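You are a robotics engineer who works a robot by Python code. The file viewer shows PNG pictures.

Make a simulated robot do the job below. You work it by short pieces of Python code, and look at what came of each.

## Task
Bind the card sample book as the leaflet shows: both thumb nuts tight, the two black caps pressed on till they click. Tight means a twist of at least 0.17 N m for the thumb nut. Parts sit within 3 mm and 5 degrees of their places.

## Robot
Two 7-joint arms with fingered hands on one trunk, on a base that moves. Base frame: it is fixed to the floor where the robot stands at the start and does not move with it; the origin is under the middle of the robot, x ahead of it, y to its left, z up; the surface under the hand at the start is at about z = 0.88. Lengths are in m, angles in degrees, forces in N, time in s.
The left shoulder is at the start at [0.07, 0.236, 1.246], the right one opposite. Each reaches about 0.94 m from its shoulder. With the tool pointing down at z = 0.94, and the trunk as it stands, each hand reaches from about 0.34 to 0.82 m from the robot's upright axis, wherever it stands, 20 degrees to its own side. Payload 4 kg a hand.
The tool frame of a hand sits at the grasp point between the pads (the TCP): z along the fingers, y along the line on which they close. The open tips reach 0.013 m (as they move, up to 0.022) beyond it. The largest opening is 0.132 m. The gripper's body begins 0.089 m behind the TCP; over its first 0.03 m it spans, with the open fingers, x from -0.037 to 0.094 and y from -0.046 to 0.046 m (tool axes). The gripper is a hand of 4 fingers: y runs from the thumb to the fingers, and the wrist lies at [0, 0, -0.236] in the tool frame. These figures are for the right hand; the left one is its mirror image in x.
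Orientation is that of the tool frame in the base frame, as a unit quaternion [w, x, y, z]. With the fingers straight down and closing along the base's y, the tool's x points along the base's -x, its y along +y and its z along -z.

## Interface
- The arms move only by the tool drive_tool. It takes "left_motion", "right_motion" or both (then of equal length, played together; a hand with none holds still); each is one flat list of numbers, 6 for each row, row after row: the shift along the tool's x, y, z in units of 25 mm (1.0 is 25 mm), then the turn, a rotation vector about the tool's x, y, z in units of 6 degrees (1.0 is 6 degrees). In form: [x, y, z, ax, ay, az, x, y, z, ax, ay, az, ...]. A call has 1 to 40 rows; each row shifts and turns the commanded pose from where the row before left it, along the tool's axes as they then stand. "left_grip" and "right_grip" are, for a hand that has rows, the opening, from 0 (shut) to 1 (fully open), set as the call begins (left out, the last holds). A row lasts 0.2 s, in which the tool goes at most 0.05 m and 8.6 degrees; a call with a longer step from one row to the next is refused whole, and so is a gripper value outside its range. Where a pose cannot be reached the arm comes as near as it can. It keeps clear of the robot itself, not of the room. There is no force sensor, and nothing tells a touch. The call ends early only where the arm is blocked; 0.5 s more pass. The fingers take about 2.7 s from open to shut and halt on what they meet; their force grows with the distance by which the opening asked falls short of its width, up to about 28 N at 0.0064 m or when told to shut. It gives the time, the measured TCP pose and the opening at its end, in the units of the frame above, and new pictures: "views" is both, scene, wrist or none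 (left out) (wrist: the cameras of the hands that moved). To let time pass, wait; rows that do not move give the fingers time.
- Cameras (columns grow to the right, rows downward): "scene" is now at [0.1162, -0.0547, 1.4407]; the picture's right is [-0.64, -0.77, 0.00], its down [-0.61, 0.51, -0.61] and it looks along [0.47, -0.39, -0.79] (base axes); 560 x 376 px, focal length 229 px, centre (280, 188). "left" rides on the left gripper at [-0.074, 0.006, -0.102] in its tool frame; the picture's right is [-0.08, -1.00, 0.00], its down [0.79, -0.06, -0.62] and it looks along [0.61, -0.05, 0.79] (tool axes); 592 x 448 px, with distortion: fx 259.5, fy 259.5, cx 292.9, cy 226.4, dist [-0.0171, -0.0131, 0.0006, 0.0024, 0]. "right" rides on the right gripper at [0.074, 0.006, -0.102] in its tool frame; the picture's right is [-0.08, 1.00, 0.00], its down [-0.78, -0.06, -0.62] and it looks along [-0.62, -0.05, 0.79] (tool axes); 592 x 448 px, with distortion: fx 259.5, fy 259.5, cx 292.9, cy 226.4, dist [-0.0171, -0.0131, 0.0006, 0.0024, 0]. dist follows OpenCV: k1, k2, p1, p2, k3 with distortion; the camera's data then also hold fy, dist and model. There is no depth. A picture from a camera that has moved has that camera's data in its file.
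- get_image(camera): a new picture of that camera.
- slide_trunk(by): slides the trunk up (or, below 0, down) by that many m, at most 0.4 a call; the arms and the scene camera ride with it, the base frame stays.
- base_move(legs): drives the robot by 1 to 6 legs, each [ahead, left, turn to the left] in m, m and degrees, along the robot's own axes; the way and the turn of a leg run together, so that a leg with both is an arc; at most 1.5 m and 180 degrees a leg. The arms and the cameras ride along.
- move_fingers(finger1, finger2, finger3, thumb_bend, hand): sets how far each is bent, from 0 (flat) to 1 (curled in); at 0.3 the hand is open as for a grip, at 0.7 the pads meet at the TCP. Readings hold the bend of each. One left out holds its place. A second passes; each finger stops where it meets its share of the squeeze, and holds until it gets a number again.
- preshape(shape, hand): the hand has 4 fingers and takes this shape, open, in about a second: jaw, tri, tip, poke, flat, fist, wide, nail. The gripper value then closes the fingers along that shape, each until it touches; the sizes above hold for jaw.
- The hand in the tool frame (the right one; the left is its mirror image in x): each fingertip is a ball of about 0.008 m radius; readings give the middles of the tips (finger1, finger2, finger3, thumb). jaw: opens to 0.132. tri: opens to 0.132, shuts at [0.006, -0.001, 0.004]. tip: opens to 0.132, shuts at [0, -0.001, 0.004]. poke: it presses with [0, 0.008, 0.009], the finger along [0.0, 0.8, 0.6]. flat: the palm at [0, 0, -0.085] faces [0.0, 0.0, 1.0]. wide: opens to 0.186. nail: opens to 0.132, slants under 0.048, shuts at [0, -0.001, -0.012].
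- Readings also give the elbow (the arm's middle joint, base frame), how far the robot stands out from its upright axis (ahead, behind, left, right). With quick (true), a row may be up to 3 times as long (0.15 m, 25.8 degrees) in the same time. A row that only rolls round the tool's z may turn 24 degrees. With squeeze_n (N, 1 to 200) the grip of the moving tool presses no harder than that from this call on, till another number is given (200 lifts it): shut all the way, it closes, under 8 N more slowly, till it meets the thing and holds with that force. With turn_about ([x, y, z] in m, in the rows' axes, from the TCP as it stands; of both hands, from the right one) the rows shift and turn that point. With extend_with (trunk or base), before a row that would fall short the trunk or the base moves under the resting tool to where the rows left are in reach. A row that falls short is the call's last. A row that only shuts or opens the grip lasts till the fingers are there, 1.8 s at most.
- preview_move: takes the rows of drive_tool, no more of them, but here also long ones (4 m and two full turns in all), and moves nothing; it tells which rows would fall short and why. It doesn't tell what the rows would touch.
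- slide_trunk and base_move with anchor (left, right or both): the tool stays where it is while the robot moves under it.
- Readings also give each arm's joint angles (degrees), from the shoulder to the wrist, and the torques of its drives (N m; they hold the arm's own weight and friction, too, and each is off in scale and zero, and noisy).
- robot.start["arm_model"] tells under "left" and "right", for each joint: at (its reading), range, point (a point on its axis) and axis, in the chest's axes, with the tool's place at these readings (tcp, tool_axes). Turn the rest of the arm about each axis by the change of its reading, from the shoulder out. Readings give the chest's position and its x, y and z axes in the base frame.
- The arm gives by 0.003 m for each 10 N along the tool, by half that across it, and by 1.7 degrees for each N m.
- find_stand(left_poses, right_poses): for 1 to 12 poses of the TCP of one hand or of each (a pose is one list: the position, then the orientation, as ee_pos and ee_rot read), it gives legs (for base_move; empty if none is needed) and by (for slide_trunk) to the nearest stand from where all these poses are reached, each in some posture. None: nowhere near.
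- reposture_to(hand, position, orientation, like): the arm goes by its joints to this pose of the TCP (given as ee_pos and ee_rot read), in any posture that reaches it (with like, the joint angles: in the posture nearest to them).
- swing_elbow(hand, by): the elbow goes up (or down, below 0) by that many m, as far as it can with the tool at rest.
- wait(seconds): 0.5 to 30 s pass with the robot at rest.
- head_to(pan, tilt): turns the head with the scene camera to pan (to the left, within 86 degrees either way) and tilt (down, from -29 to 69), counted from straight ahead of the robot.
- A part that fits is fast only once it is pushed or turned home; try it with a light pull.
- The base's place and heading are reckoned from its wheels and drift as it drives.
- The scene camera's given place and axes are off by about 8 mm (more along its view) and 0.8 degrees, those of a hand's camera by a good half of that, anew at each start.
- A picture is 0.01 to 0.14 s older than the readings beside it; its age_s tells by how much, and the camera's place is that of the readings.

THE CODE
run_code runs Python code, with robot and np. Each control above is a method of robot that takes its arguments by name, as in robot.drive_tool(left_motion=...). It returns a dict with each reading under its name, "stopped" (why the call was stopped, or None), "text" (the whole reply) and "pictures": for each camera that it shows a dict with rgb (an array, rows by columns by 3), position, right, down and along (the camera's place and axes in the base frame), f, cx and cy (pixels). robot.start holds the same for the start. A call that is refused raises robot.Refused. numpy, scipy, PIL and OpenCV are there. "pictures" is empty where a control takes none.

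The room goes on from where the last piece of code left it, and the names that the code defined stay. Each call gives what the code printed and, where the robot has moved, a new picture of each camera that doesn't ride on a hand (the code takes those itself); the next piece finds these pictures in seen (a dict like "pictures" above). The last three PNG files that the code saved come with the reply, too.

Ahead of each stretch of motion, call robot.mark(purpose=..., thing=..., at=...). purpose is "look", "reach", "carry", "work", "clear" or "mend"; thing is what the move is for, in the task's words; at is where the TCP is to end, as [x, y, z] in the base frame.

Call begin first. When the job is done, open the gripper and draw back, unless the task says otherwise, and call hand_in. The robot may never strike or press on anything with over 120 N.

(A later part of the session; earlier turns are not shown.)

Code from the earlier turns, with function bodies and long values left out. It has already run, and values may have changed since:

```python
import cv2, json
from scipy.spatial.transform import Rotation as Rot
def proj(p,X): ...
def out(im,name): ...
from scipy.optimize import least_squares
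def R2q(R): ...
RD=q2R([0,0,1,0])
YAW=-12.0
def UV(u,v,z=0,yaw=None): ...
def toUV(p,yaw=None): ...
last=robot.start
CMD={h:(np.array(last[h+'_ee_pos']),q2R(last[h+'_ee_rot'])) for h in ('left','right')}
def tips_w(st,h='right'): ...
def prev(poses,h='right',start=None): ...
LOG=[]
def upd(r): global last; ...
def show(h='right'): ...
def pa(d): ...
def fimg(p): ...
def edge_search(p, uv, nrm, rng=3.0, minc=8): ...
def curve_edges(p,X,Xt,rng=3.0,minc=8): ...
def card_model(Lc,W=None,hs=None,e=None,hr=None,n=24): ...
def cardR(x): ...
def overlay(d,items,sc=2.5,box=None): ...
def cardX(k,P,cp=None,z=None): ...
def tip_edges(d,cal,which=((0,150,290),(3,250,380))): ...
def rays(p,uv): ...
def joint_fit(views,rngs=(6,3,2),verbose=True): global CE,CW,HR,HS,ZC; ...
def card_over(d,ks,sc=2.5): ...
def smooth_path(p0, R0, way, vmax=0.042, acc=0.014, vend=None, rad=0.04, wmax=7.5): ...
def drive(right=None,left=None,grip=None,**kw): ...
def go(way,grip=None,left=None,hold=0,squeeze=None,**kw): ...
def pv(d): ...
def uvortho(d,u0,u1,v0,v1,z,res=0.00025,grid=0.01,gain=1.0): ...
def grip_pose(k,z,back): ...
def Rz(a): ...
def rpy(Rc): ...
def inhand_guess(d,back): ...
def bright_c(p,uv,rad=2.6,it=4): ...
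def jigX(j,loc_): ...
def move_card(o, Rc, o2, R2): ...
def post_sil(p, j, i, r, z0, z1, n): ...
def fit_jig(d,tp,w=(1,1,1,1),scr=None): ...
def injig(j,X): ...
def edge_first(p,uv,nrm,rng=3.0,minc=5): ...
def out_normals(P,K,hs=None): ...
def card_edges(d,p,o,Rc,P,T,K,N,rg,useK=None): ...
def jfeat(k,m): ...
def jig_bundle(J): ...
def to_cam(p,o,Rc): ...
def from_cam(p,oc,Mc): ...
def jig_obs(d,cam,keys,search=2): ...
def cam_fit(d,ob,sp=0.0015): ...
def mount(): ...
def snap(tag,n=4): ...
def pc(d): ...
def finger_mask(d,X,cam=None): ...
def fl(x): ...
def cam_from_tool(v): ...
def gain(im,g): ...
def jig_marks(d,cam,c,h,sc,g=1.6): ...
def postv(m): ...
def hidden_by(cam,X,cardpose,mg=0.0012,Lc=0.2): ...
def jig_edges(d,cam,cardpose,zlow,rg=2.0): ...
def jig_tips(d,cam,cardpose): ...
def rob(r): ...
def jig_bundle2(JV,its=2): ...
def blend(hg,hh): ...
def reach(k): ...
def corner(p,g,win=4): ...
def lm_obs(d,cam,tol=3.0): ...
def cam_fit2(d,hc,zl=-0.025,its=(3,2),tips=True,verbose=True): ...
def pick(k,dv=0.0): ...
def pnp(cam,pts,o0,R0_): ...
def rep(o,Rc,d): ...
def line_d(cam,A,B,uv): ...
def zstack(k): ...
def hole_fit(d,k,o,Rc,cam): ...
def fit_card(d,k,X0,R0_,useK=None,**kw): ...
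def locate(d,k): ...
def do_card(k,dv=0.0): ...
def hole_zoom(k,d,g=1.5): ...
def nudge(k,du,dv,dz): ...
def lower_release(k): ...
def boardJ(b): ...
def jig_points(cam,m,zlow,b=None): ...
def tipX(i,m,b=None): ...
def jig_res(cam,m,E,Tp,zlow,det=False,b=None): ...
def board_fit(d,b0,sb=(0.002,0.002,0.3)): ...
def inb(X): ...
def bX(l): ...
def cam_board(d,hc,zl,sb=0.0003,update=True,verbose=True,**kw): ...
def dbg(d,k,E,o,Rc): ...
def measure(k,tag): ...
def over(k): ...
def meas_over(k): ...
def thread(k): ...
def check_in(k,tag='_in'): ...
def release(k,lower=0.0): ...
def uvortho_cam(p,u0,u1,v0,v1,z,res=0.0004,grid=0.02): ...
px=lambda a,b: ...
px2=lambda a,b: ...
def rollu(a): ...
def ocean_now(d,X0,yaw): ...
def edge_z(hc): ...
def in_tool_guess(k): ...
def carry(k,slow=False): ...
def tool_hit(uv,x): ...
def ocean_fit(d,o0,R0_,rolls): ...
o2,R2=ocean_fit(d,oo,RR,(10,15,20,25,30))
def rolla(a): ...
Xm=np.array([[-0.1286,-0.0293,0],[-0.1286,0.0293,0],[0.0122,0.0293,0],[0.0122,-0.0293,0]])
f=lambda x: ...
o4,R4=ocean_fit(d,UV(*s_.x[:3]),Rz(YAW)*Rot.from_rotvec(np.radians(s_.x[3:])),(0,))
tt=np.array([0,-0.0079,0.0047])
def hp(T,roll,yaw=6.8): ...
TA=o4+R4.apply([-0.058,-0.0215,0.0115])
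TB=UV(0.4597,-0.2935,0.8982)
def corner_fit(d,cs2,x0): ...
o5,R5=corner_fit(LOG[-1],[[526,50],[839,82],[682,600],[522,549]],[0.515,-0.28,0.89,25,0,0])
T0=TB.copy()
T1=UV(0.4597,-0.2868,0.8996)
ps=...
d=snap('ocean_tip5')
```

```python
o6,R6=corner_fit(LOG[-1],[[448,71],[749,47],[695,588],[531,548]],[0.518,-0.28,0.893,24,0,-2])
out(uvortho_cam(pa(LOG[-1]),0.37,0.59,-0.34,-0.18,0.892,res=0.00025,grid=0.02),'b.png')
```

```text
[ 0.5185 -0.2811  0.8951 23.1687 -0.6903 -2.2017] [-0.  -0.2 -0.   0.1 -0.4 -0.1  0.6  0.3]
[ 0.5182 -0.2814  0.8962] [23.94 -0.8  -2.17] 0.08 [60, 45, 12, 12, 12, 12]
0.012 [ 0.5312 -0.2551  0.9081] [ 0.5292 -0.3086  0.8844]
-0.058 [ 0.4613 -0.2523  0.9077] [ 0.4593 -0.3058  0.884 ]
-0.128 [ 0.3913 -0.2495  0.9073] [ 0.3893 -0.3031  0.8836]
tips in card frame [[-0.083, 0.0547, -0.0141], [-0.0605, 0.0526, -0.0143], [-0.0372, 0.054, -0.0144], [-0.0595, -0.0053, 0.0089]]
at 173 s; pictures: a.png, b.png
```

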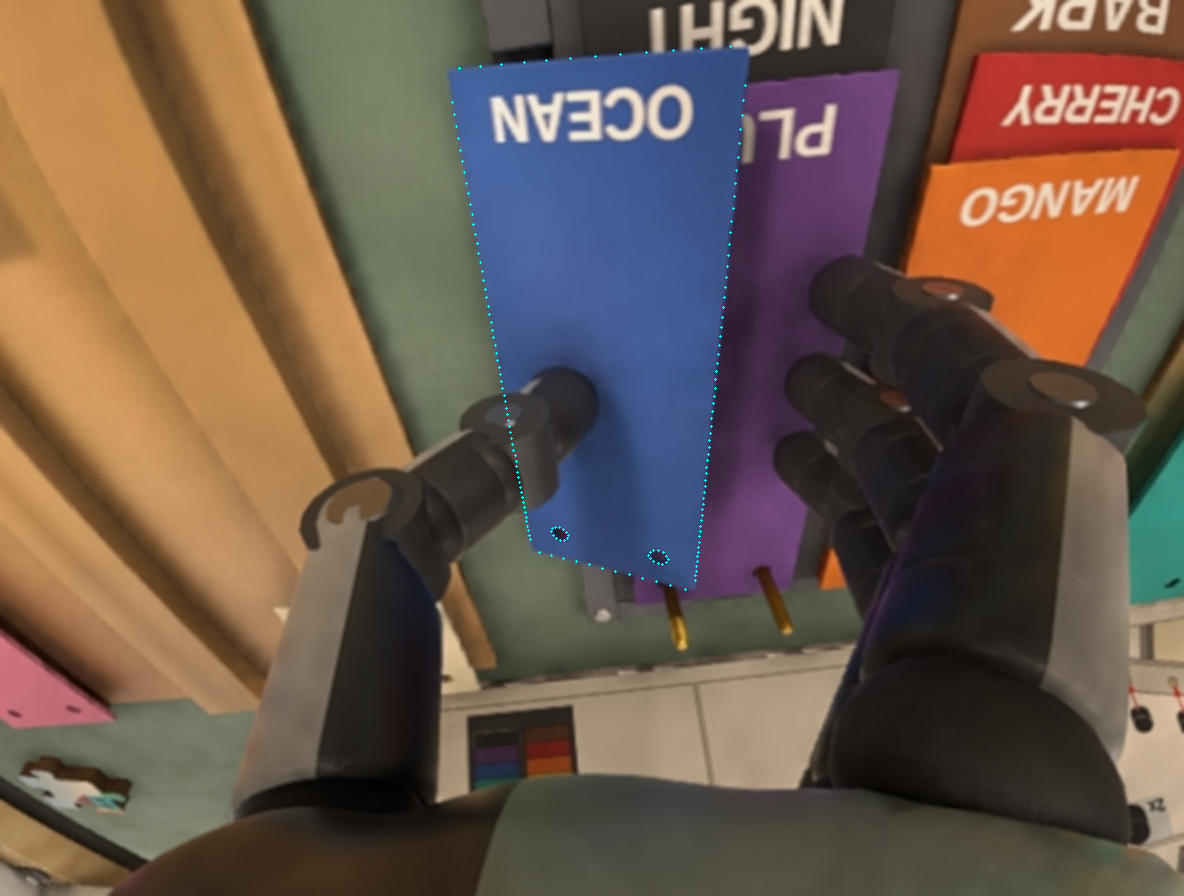

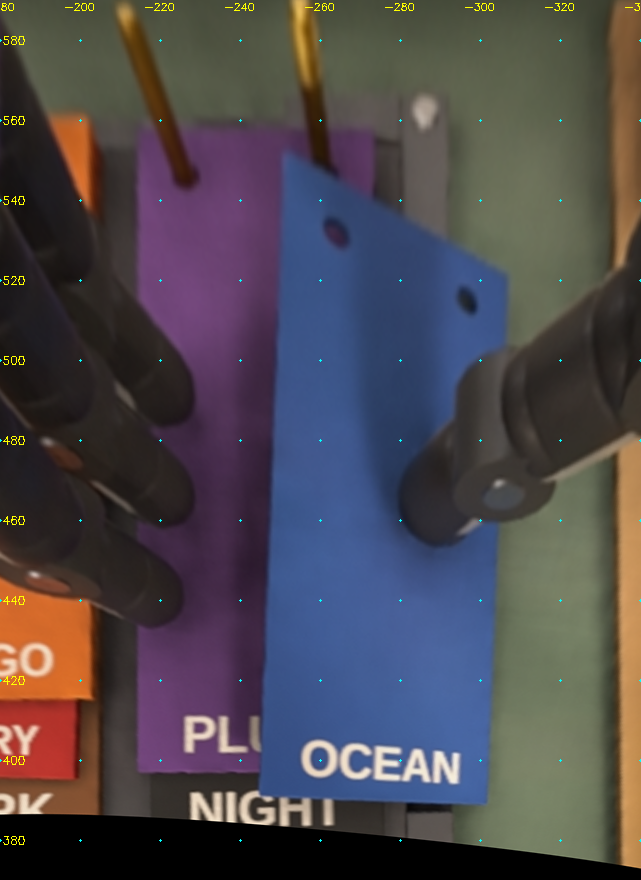

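```python
r=upd(robot.move_fingers(finger1=0.345,finger2=0.35,finger3=0.35,hand='right'))
way=[hp(UV(0.4597,-0.291,0.9035),4.5,-1.5),hp(UV(0.4595,-0.3135,0.8965),10,-2),hp(UV(0.4595,-0.3140,0.8910),13.8,-2)]
ps=smooth_path(*CMD['right'],way,acc=0.006,vend=0.002,rad=0.005,wmax=3,vmax=0.01)
ps+=[ps[-1]]+[hp(UV(0.4595,v_,0.8910),13.8,-2) for v_ in (-0.3115,-0.309,-0.3065,-0.305)]
drive(ps); show(); print(np.round([toUV(x) for x in tips_w(last)],4),last['right_fingertips'],last['right_joint torques'])
d=snap('ocean_tip6'); out(cv2.resize(d['p']['rgb'],None,fx=2,fy=2,interpolation=cv2.INTER_CUBIC),'b.png')
best=None
for ph in (24,28,32,36,40,45):
    vE=-0.292-0.0062/np.tan(np.radians(ph)); Rg=Rz(YAW-1.5)*Rot.from_euler('x',ph,degrees=True); og=UV(0.4595,vE,0.8795)+Rg.apply([0.058,0.0293,0.002])
    o1,R1,inf=fit_card(d,'OCEAN',og,Rg,rngs=(12,8,4,2),cam=pa(d),useK=(0,1,2,3,4,5),prior=(0.005,0.005,0.003,6,1.5,4)); sc=sum(inf['n'])*(0.2/(0.1+inf['res']))
    if best is None or sc>best[0]: best=(sc,o1,R1)
o7,R7=ocean_fit(d,best[1],best[2],(0,))
```

```text
t 176.8 right uvz [ 0.4607 -0.3002  0.8983] err mm [ 0.9 -1.7  0.9] deg [-0.03  0.07  0.  ] w 0.0627 j [76.3, 79.6, -110.4, 109.2, -49.4, -2.4, 39.1]
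[[ 0.4403 -0.2329  0.9092]
 [ 0.4633 -0.2353  0.9085]
 [ 0.4865 -0.2353  0.9089]
 [ 0.4601 -0.3056  0.8932]] [[0.0227, 0.0672, 0.0053], [-0.0003, 0.0655, 0.0055], [-0.0235, 0.0664, 0.0053], [0.0004, -0.0065, 0.0037]] [11.16, 2.74, 8.11, 2.84, 0.24, 0.43, 0.06]
[ 0.519  -0.2835  0.8985] [39.83 -1.   -2.25] 0.09 [57, 47, 7, 12, 4, 9]
0.012 [ 0.5319 -0.2615  0.9173] [ 0.5301 -0.3065  0.8797]
-0.058 [ 0.4619 -0.2586  0.9171] [ 0.4601 -0.3036  0.8795]
-0.128 [ 0.392  -0.2557  0.9169] [ 0.3902 -0.3006  0.8793]
tips in card frame [[-0.0807, 0.0433, -0.0219], [-0.0577, 0.0418, -0.0215], [-0.0345, 0.0427, -0.0219], [-0.0579, -0.0221, 0.0118]]
at 177 s; pictures: scene, b.png, a.png
```

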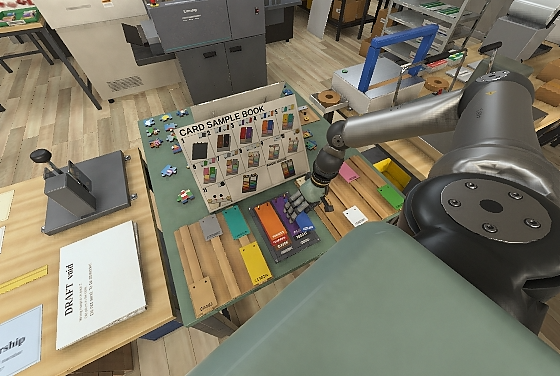

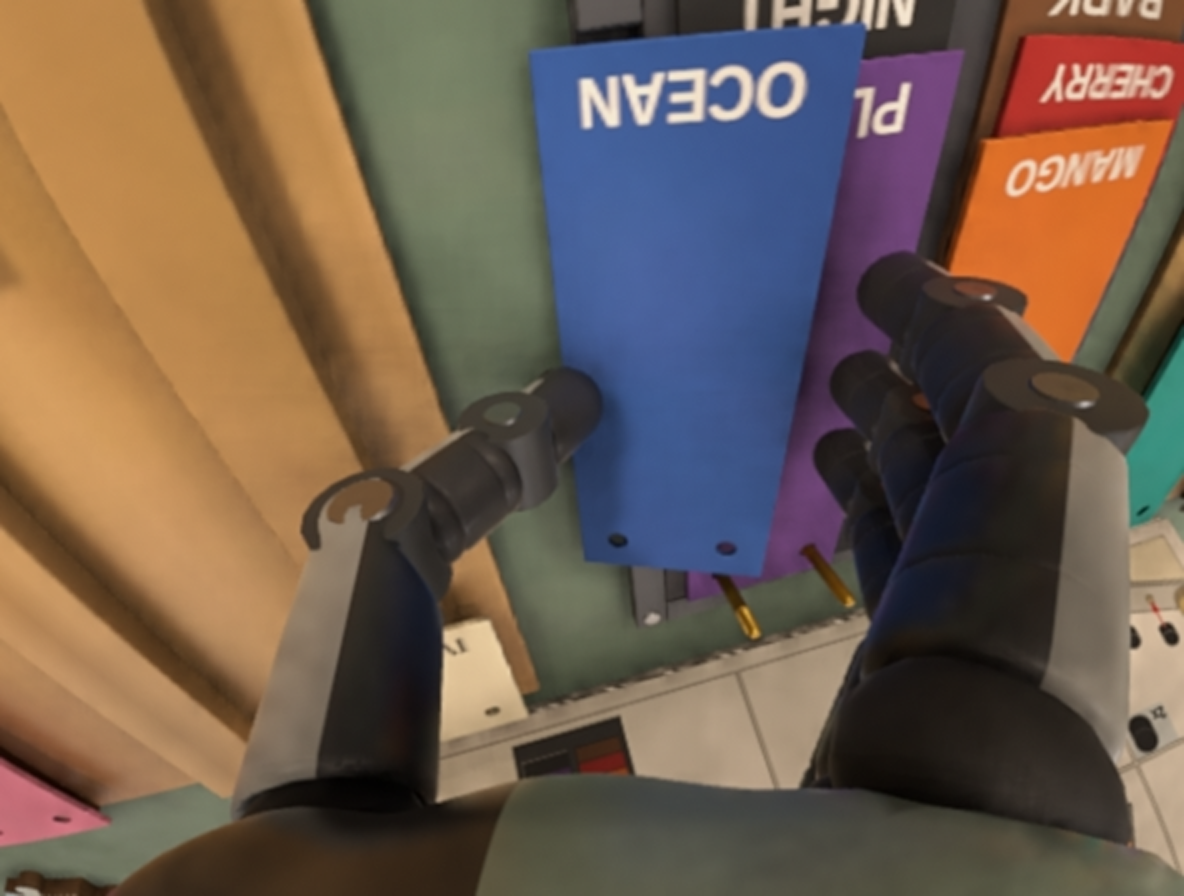

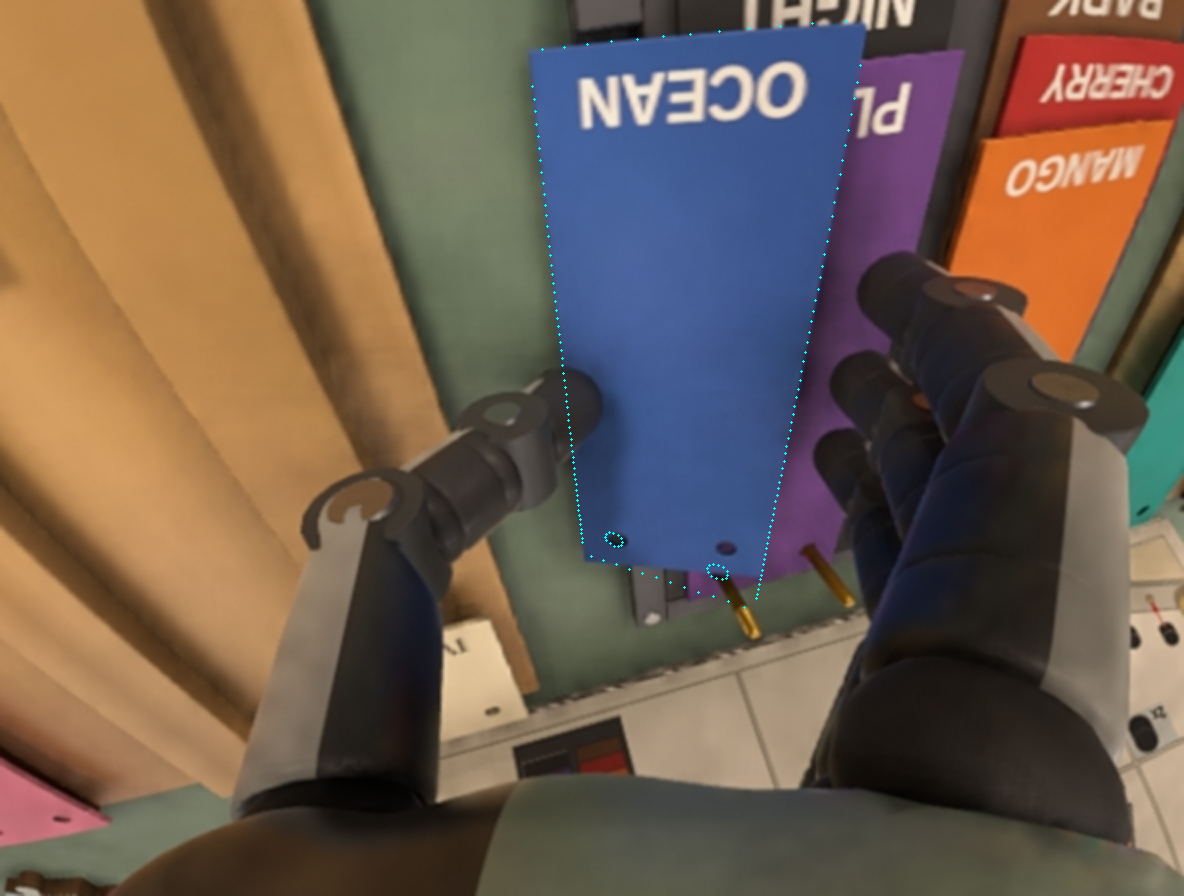

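```python
o7,R7=corner_fit(LOG[-1],[[530,50],[865,25],[760,575],[586,560]],[0.518,-0.28,0.893,26,0,-2])
```

```text
[ 0.5193 -0.2793  0.8939 22.995  -1.0742 -2.422 ] [ 0.2  0.6  0.1 -0.5  0.3 -0.2 -0.9 -0. ]
[ 0.5191 -0.2798  0.8948] [23.38 -1.02 -2.43] 0.13 [60, 48, 12, 12, 12, 12]
0.012 [ 0.5321 -0.2535  0.9065] [ 0.5299 -0.3072  0.8832]
-0.058 [ 0.4622 -0.2503  0.9059] [ 0.46   -0.3041  0.8826]
-0.128 [ 0.3923 -0.2472  0.9053] [ 0.3901 -0.3009  0.882 ]
tips in card frame [[-0.0806, 0.0458, -0.0033], [-0.0576, 0.0442, -0.0035], [-0.0344, 0.0452, -0.0038], [-0.0578, -0.0265, 0.0103]]
at 177 s; pictures: a.png
```

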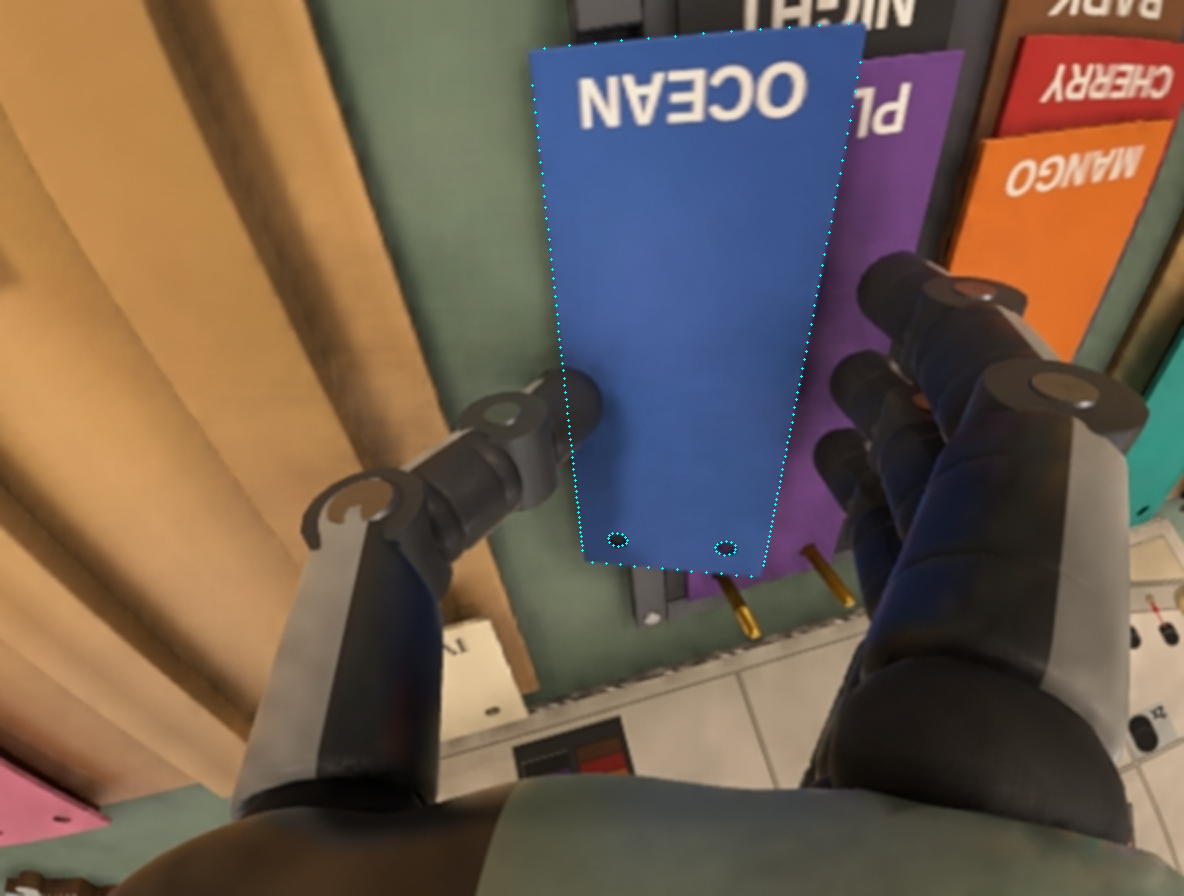

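```python
drive([hp(UV(0.4595,v_,0.8915),13.3,-2) for v_ in (-0.3035,-0.3015,-0.2995,-0.2985)]); show(); print(np.round([toUV(x) for x in tips_w(last)],4),last['right_fingertips'],last['right_joint torques'])
d=snap('ocean_tip7'); out(cv2.resize(d['p']['rgb'],None,fx=2,fy=2,interpolation=cv2.INTER_CUBIC),'b.png')
def blue_corners(d):
    im=d['p']['rgb'].astype(float); m=((im[...,2]-im[...,0]>25)&(im[...,2]-im[...,1]>18)).astype(np.uint8)
    n,lab,st_,c=cv2.connectedComponentsWithStats(m); j=1+np.argmax(st_[1:,4]); pts=np.argwhere(lab==j)[:,::-1].astype(np.float32)
    h=cv2.convexHull(pts)
    for e in np.arange(1,20,0.5):
        a=cv2.approxPolyDP(h,e,True)
        if len(a)<=4: break
    a=a[:,0]; top=a[np.argsort(a[:,1])[:2]]; bot=a[np.argsort(a[:,1])[2:]]
    top=top[np.argsort(top[:,0])]; bot=bot[np.argsort(-bot[:,0])]
    return ((np.vstack([top,bot])+0.25)*2).tolist()
cs=blue_corners(d); print(cs)
o8,R8=corner_fit(d,cs,[0.518,-0.28,0.893,26,0,-2])
```

```text
t 177.7 right uvz [ 0.4605 -0.2939  0.8973] err mm [ 0.7 -2.  -0.6] deg [ 0.48 -0.06 -0.01] w 0.0634 j [76.1, 79.0, -110.2, 109.6, -49.4, -3.0, 40.0]
[[ 0.4401 -0.2266  0.9081]
 [ 0.463  -0.229   0.9076]
 [ 0.4863 -0.229   0.908 ]
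 [ 0.4599 -0.2993  0.8922]] [[0.0227, 0.0672, 0.0053], [-0.0003, 0.0655, 0.0055], [-0.0235, 0.0664, 0.0053], [0.0004, -0.0065, 0.0037]] [10.99, 1.57, 7.88, 4.29, 0.49, 0.7, 0.13]
[[522.5, 52.5], [868.5, 16.5], [756.5, 608.5], [586.5, 556.5]]
[ 0.5183 -0.2778  0.9    38.4834 -0.6367 -1.504 ] [-0.  -0.2 -0.1  0.2  0.7  0.2 -0.5 -0.3]
[ 0.518  -0.2788  0.9017] [39.14 -0.51 -1.6 ] 0.11 [60, 48, 12, 12, 12, 12]
0.012 [ 0.5307 -0.2565  0.9202] [ 0.5293 -0.3019  0.8832]
-0.058 [ 0.4607 -0.2545  0.9202] [ 0.4594 -0.2999  0.8832]
-0.128 [ 0.3907 -0.2524  0.9203] [ 0.3894 -0.2979  0.8833]
tips in card frame [[-0.0794, 0.0428, -0.0266], [-0.0564, 0.0411, -0.0259], [-0.0332, 0.0419, -0.026], [-0.0575, -0.0232, 0.0065]]
at 178 s; pictures: scene, b.png, a.png
```

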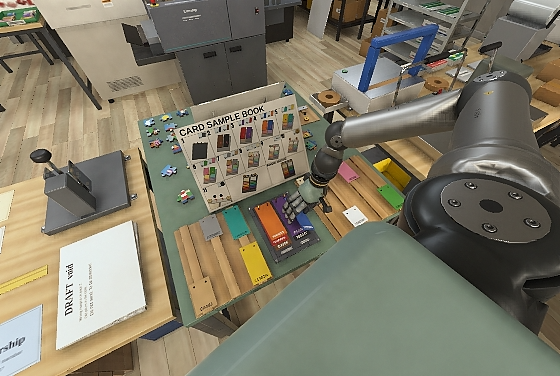

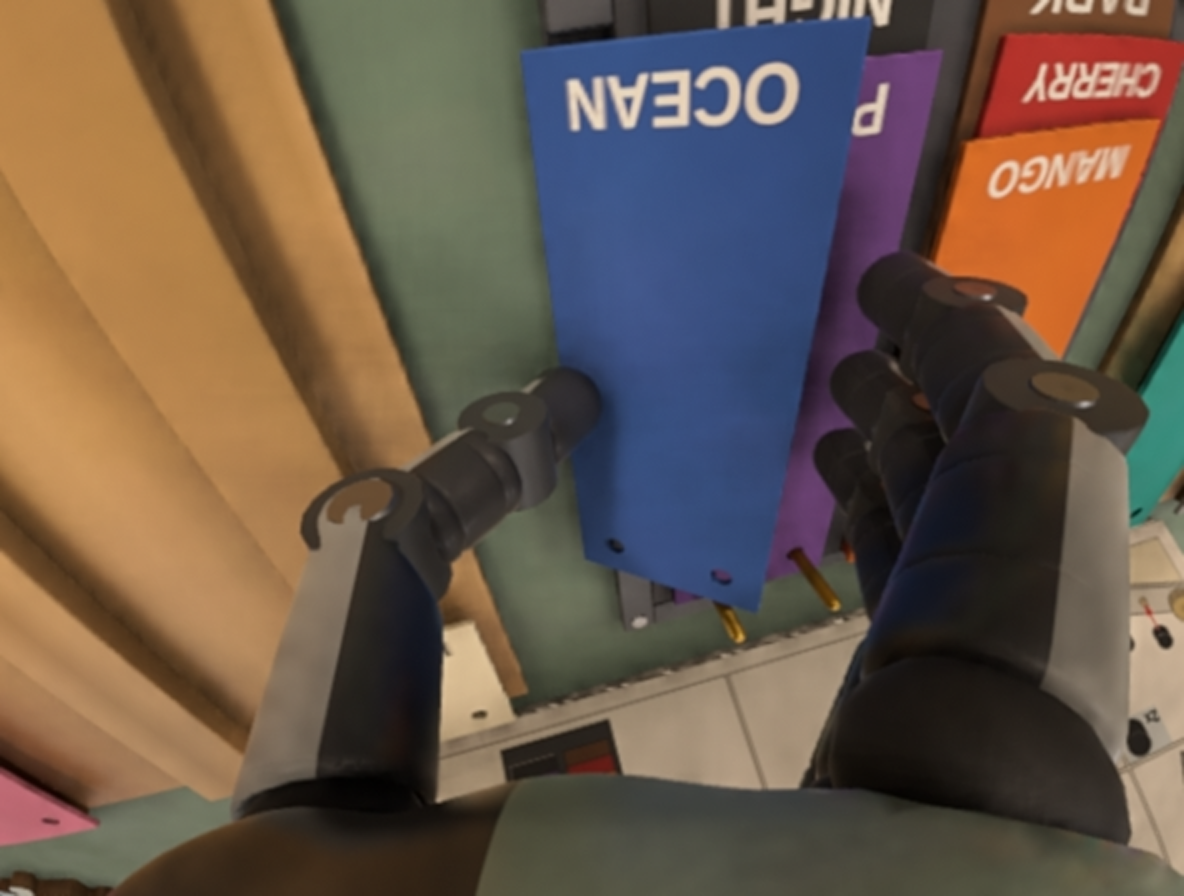

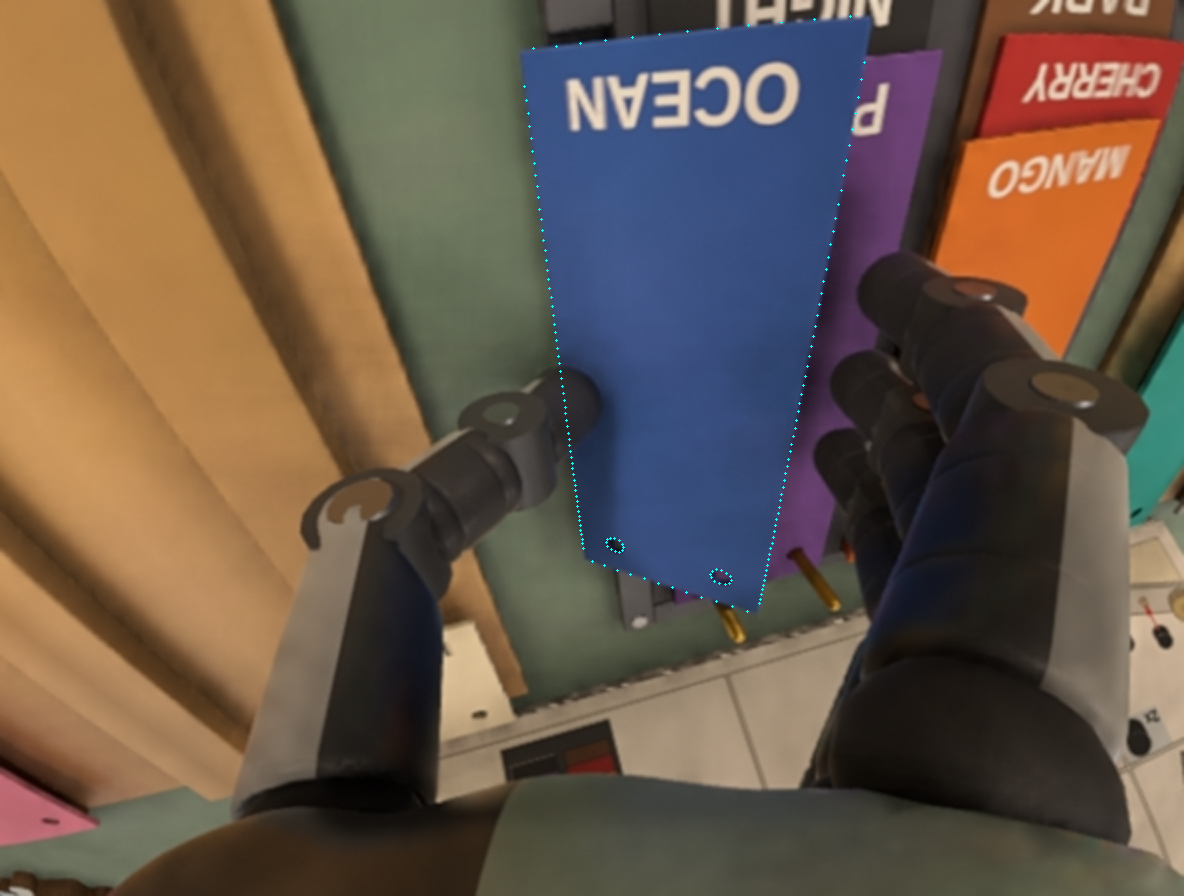

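```python
tt=np.array([0,-0.007,0.004])
P,Rr=CMD['right']; T0=P+Rr.apply(tt); print(np.round(toUV(T0),4))
drive([hp(T0+UV(0,-0.0004,0.0002),15.5,-2),hp(T0+UV(0,-0.0008,0.0004),17.8,-2),hp(T0+UV(0,-0.001,0.0005),19,-2)])
r=upd(robot.move_fingers(finger1=0.51,finger2=0.51,finger3=0.51,hand='right')); print(last['right_fingertips'])
print(np.round([toUV(x) for x in tips_w(last)],4))
d=snap('ocean_tip8'); out(cv2.resize(d['p']['rgb'],None,fx=2,fy=2,interpolation=cv2.INTER_CUBIC),'b.png')
cs=blue_corners(d); print(cs)
o9,R9=corner_fit(d,cs,[0.518,-0.28,0.90,45,0,-2])
```

```text
[ 0.4595 -0.2978  0.8924]
[[0.0227, 0.051, 0.0082], [-0.0003, 0.0509, 0.0083], [-0.0235, 0.052, 0.0093], [0.0002, -0.0095, 0.0038]]
[[ 0.4386 -0.2415  0.9087]
 [ 0.4616 -0.2422  0.9085]
 [ 0.4848 -0.2416  0.908 ]
 [ 0.4593 -0.3007  0.893 ]]
[[504.5, 56.5], [840.5, 20.5], [754.5, 574.5], [582.5, 556.5]]
[ 0.5181 -0.2741  0.8957 30.8784 -0.3291 -0.779 ] [ 0.1  0.5  0.1 -0.3  0.4 -0.1 -0.9 -0.2]
[ 0.5178 -0.2754  0.8972] [32.65  0.12 -0.97] 0.11 [32, 48, 12, 12, 12, 12]
0.012 [ 0.5303 -0.2509  0.9129] [ 0.5293 -0.3002  0.8813]
-0.058 [ 0.4603 -0.2498  0.9134] [ 0.4593 -0.2991  0.8817]
-0.128 [ 0.3903 -0.2487  0.9138] [ 0.3893 -0.2981  0.8822]
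tips in card frame [[-0.0798, 0.0334, -0.0084], [-0.0568, 0.0331, -0.0081], [-0.0336, 0.0337, -0.0091], [-0.058, -0.0246, 0.0103]]
at 180 s; pictures: scene, b.png, a.png
```

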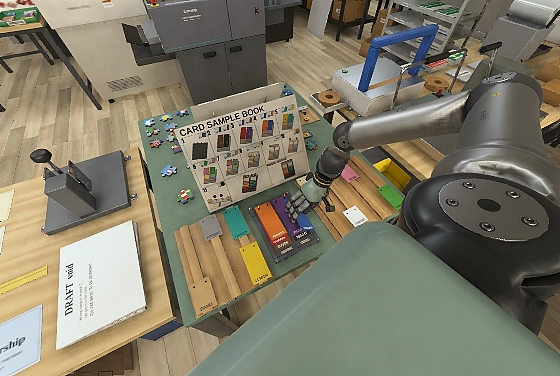

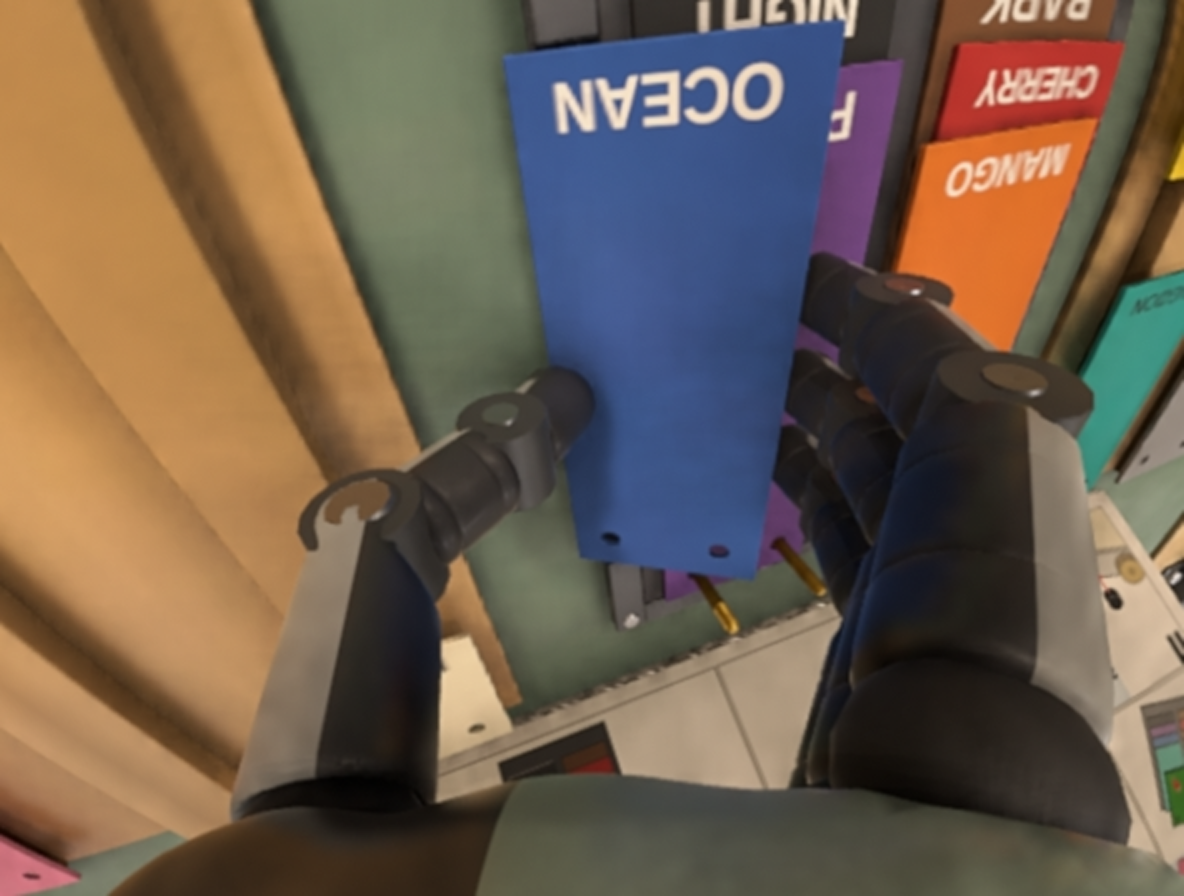

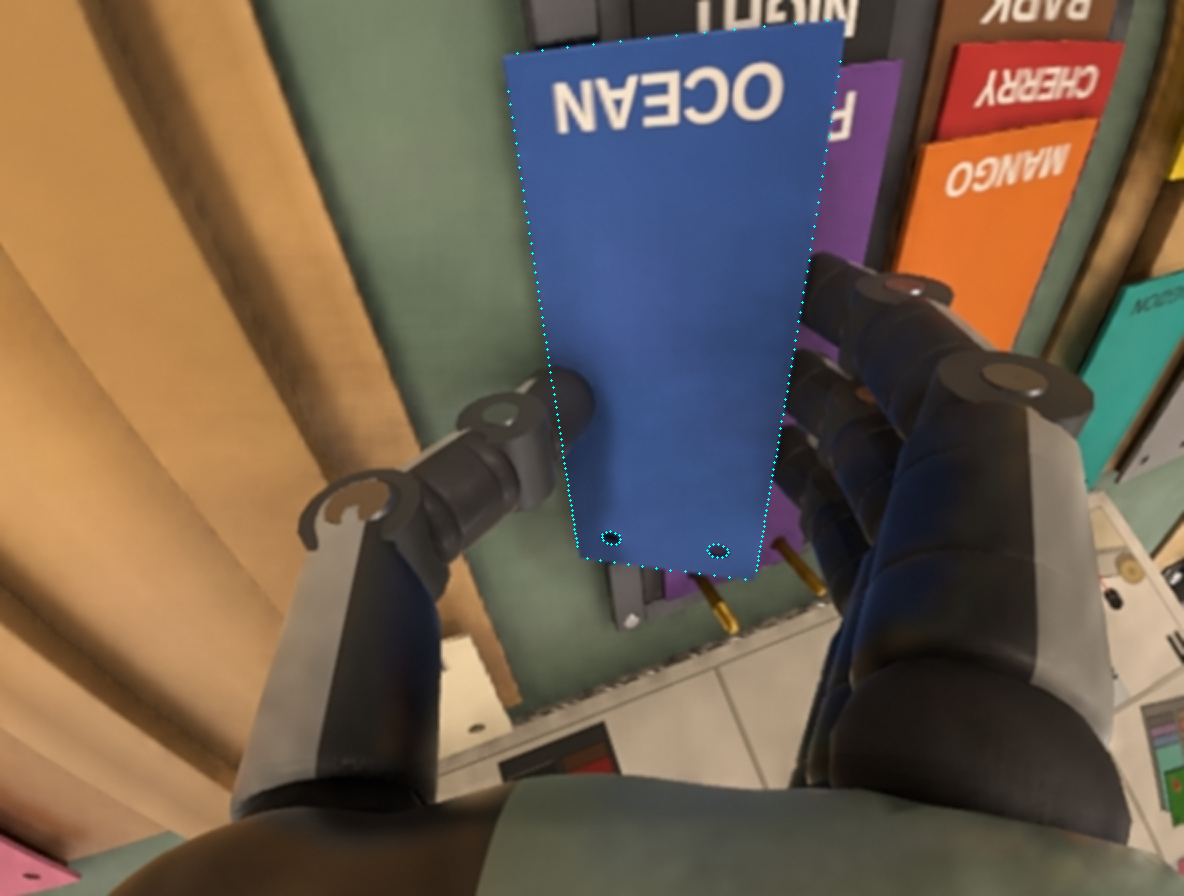

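```python
r=upd(robot.move_fingers(finger1=0.385,finger2=0.385,finger3=0.385,thumb_bend=0.715,hand='right')); print(last['right_fingertips'])
drive([hp(T0+UV(0,-0.0007,0),17.3,-1.5),hp(T0+UV(0,-0.0002,-0.0003),15.3,-1.5),hp(T0+UV(0,0.0003,-0.0005),14.3,-1.5)]); show()
print(np.round([toUV(x) for x in tips_w(last)],4),last['right_fingertips'])
d=snap('ocean_tip9'); cs=blue_corners(d); print(cs)
o9,R9=corner_fit(d,cs,[0.518,-0.28,0.90,40,0,-2])
```

```text
[[0.023, 0.0604, 0.0086], [0.0006, 0.0583, 0.0074], [-0.023, 0.0601, 0.0078], [0.0006, -0.0074, 0.0032]]
t 183.1 right uvz [ 0.4571 -0.2904  0.8979] err mm [-2.6  1.3  0.4] deg [ 0.27  0.1  -0.03] w 0.055 j [75.3, 79.2, -109.7, 109.6, -48.8, -2.3, 39.2]
[[ 0.4357 -0.2292  0.9048]
 [ 0.4587 -0.2317  0.9058]
 [ 0.4817 -0.2309  0.9054]
 [ 0.4574 -0.2952  0.8942]] [[0.023, 0.0604, 0.0086], [0.0, 0.0588, 0.0071], [-0.023, 0.0601, 0.0078], [-0.0005, -0.0056, 0.0024]]
[[522.5, 58.5], [878.5, 24.5], [760.5, 594.5], [592.5, 562.5]]
[ 0.5171 -0.2713  0.8979 31.8026  0.7059 -0.7838] [-0.  -0.1 -0.1  0.4  2.1  0.2 -2.1 -0.8]
[ 0.5166 -0.2742  0.9009] [39.51  0.58 -1.11] 0.19 [40, 47, 12, 12, 12, 12]
0.012 [ 0.5293 -0.2518  0.9193] [ 0.528 -0.297  0.882]
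-0.058 [ 0.4593 -0.2507  0.9204] [ 0.458  -0.2959  0.8831]
-0.128 [ 0.3893 -0.2497  0.9215] [ 0.388  -0.2949  0.8842]
tips in card frame [[-0.0816, 0.0355, -0.0258], [-0.0587, 0.0347, -0.0233], [-0.0356, 0.0355, -0.0241], [-0.0588, -0.0218, 0.0081]]
at 184 s; pictures: scene, a.png
```

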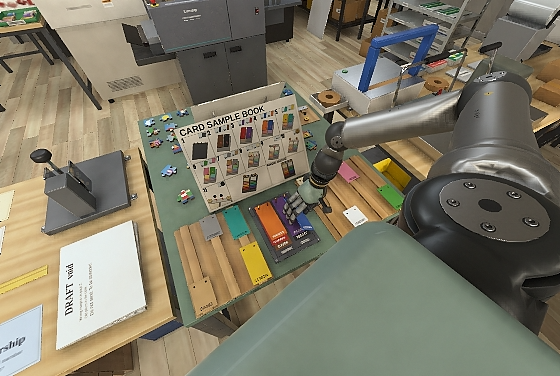

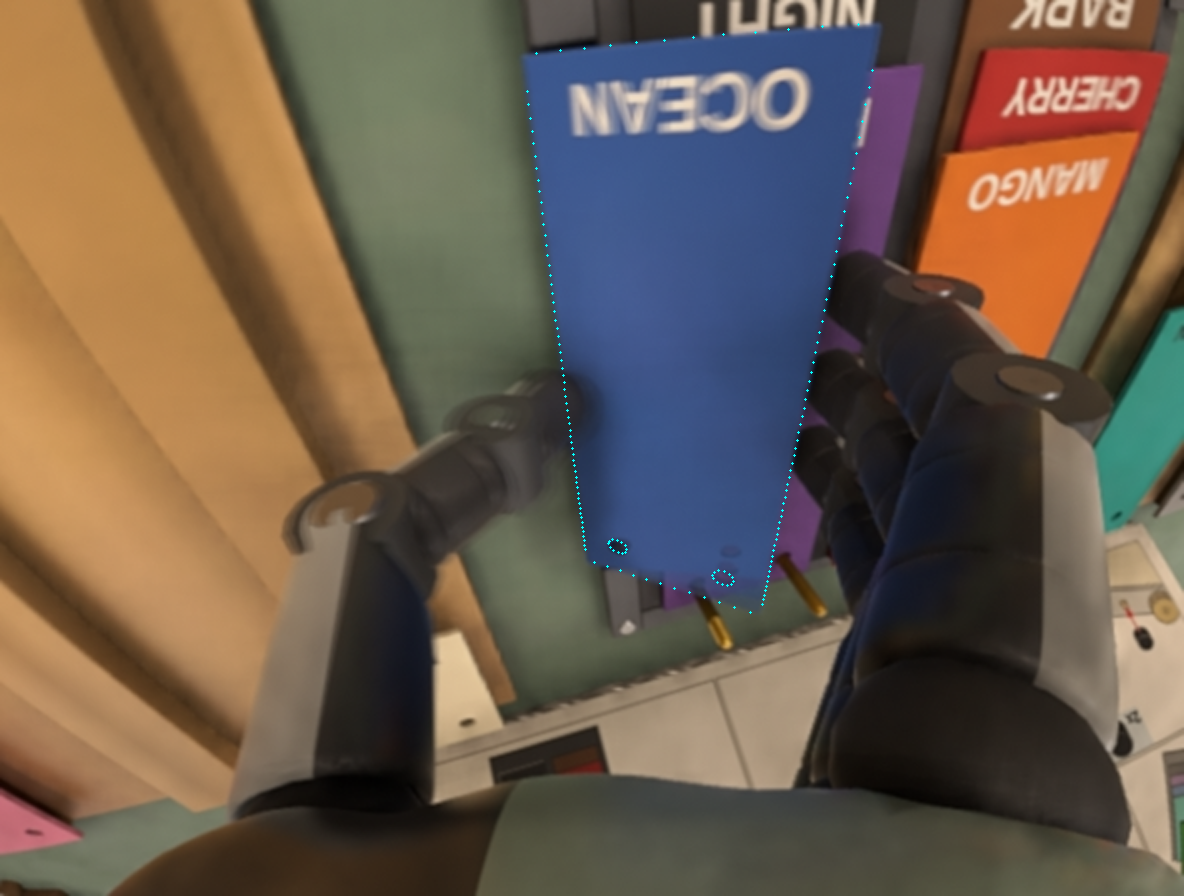

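```python
r=robot.get_image(camera='right'); print(r['text'][:600])
d=snap('ocean_tip10'); cs=blue_corners(d); print(cs)
o9,R9=corner_fit(d,cs,[0.518,-0.28,0.90,30,0,-2])
```

```text
taken
[[520.5, 56.5], [876.5, 22.5], [758.5, 608.5], [592.5, 562.5]]
[ 0.5171 -0.2728  0.9002 37.6496  0.4318 -0.6715] [ 0.   0.4 -0.   0.   1.9  0.4 -2.2 -1.2]
[ 0.5168 -0.2741  0.9012] [38.51  0.57 -1.08] 0.12 [41, 47, 12, 12, 12, 12]
0.012 [ 0.5294 -0.2513  0.9192] [ 0.5282 -0.2972  0.8827]
-0.058 [ 0.4594 -0.2504  0.9203] [ 0.4582 -0.2962  0.8838]
-0.128 [ 0.3894 -0.2494  0.9214] [ 0.3882 -0.2952  0.8849]
tips in card frame [[-0.0818, 0.0357, -0.0254], [-0.0588, 0.0348, -0.0229], [-0.0358, 0.0357, -0.0237], [-0.0589, -0.0221, 0.0075]]
at 184 s; pictures: a.png
```

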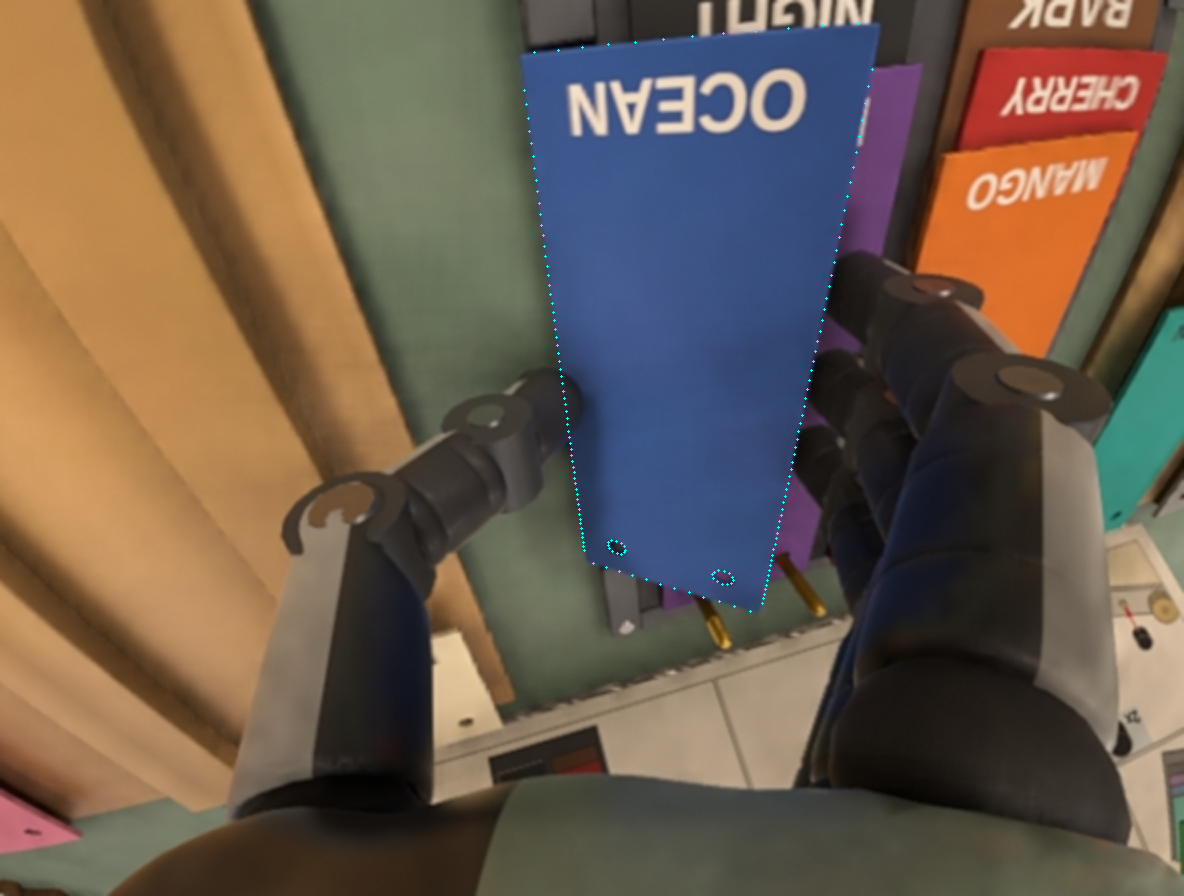

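```python
r=upd(robot.move_fingers(finger1=0.50,finger2=0.50,finger3=0.50,hand='right')); print(last['right_fingertips'],last['right_bend'])
print(np.round([toUV(x) for x in tips_w(last)],4))
d=snap('ocean_tip11',2); cs=blue_corners(d); print(cs)
o9,R9=corner_fit(d,cs,[0.518,-0.28,0.90,45,0,-2])
```

```text
[[0.0232, 0.0475, 0.0067], [-0.0007, 0.0448, 0.0068], [-0.0235, 0.0481, 0.0068], [0.0, -0.0083, 0.003]] [0.45, 0.47, 0.45, 0.7]
[[ 0.4355 -0.2421  0.9032]
 [ 0.4593 -0.2453  0.9024]
 [ 0.4822 -0.2427  0.9032]
 [ 0.4572 -0.2976  0.8927]]
[[510.5, 58.5], [858.5, 24.5], [752.5, 610.5], [584.5, 558.5]]
[ 0.517  -0.2754  0.8986 39.5254  0.565  -0.6462] [ 0.   0.2  0.  -0.   0.7  0.2 -0.9 -0.5]
[ 0.5166 -0.276   0.9   ] [39.39  0.59 -0.69] 0.1 [32, 47, 12, 12, 12, 12]
0.012 [ 0.529  -0.2534  0.9184] [ 0.5282 -0.2987  0.8812]
-0.058 [ 0.459  -0.2529  0.9193] [ 0.4582 -0.2982  0.8822]
-0.128 [ 0.389  -0.2524  0.9203] [ 0.3882 -0.2976  0.8831]
tips in card frame [[-0.0814, 0.0271, -0.0195], [-0.0576, 0.0244, -0.0179], [-0.0347, 0.0272, -0.0188], [-0.0592, -0.0222, 0.0078]]
at 185 s; pictures: scene, a.png
```

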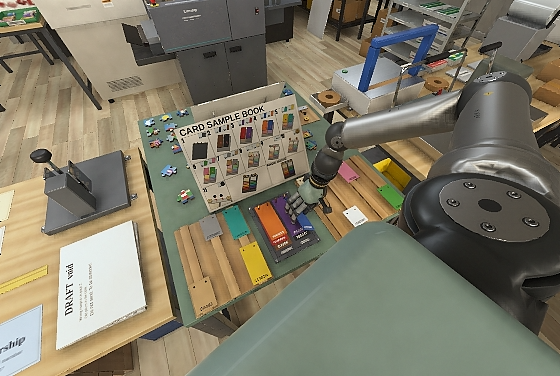

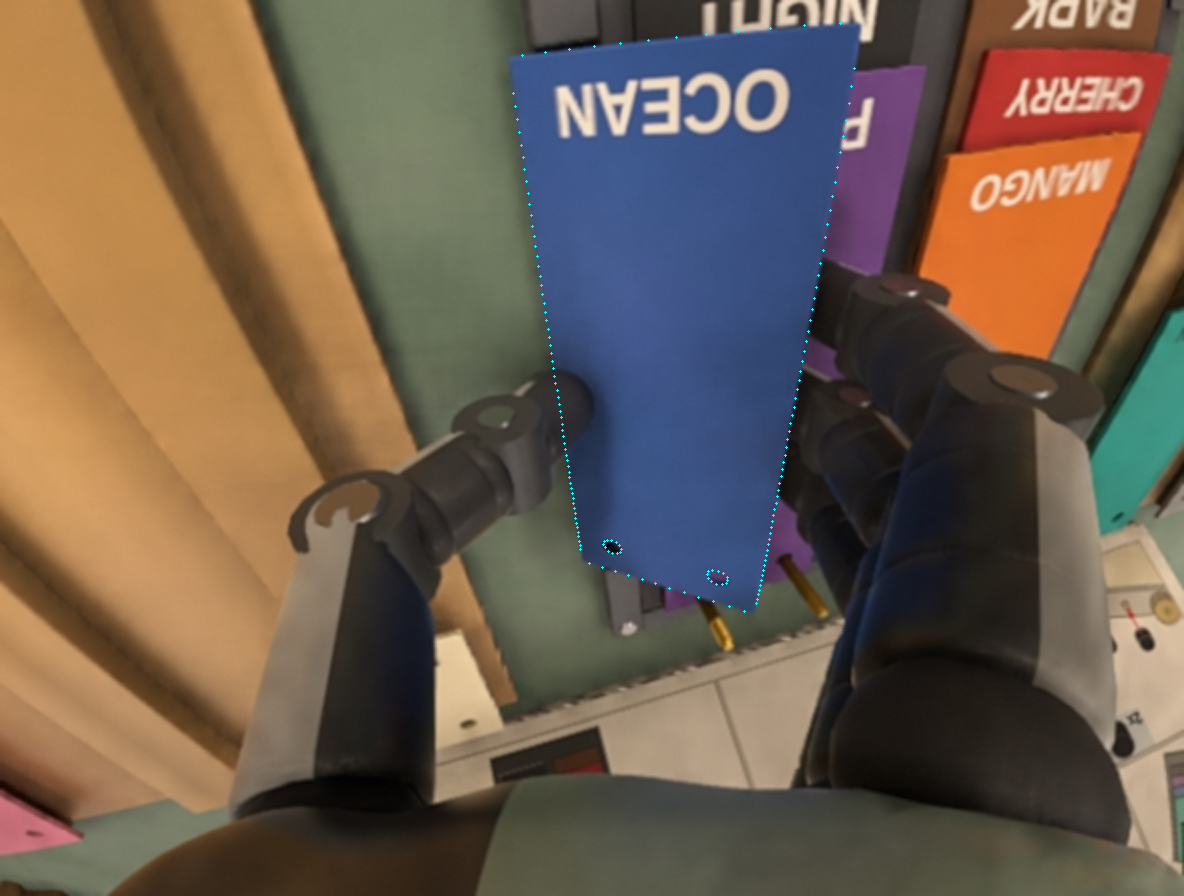

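```python
r=upd(robot.move_fingers(finger1=0.443,finger2=0.452,finger3=0.44,thumb_bend=0.695,hand='right')); print(last['right_fingertips'],last['right_bend'])
P,Rr=CMD['right']; E=UV(0.458,-0.2975,0.8802); ax=Rz(YAW-1).apply([1,0,0])
ps=[]
for a in (1.5,4.5,8,11.5,14,15):
    D=rolla(a); ps.append((E+D.apply(P-E)+[0,0,0.0003],D*Rr))
print(prev(ps)[-200:])
drive(ps); show(); print(np.round([toUV(x) for x in tips_w(last)],4),last['right_fingertips'])
d=snap('ocean_tip12',2); cs=blue_corners(d); print(cs)
o9,R9=corner_fit(d,cs,[0.518,-0.28,0.90,52,0,-2])
```

```text
[[0.023, 0.051, 0.006], [-0.0001, 0.0507, 0.0047], [-0.0226, 0.0514, 0.005], [0.0001, -0.0095, 0.0041]] [0.44, 0.45, 0.44, 0.7]
every row is in reach
right fingertips at the last pose, as now bent (base frame): [[0.377, -0.335, 0.918], [0.399, -0.342, 0.918], [0.421, -0.346, 0.919], [0.386, -0.393, 0.89]]
t 188.1 right uvz [ 0.4594 -0.2971  0.8973] err mm [-0.2 -0.7 -1.4] deg [0.17 0.17 0.15] w 0.0503 j [71.0, 83.5, -110.1, 102.7, -37.5, 15.7, 30.2]
[[ 0.4376 -0.2492  0.9173]
 [ 0.4607 -0.2506  0.9181]
 [ 0.4832 -0.2504  0.9181]
 [ 0.4592 -0.3048  0.8904]] [[0.023, 0.051, 0.006], [-0.0001, 0.0507, 0.0047], [-0.0226, 0.0514, 0.005], [0.0, -0.0101, 0.0022]]
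[[504.5, 58.5], [844.5, 14.5], [756.5, 592.5], [590.5, 558.5]]
[ 0.516  -0.2779  0.9022 49.156  -0.5247  0.4992] [ 0.   0.4  0.   0.   2.   0.3 -2.3 -1.1]
[ 0.5158 -0.2796  0.9029] [50.33 -0.02  0.28] 0.15 [34, 48, 12, 12, 12, 12]
0.012 [ 0.5276 -0.2608  0.9254] [ 0.5279 -0.2982  0.8803]
-0.058 [ 0.4577 -0.2611  0.9253] [ 0.4579 -0.2985  0.8802]
-0.128 [ 0.3877 -0.2614  0.9251] [ 0.3879 -0.2988  0.88  ]
tips in card frame [[-0.078, 0.0308, -0.0143], [-0.0549, 0.0305, -0.0126], [-0.0324, 0.0305, -0.0128], [-0.0567, -0.0254, 0.0114]]
at 188 s; pictures: scene, a.png
```

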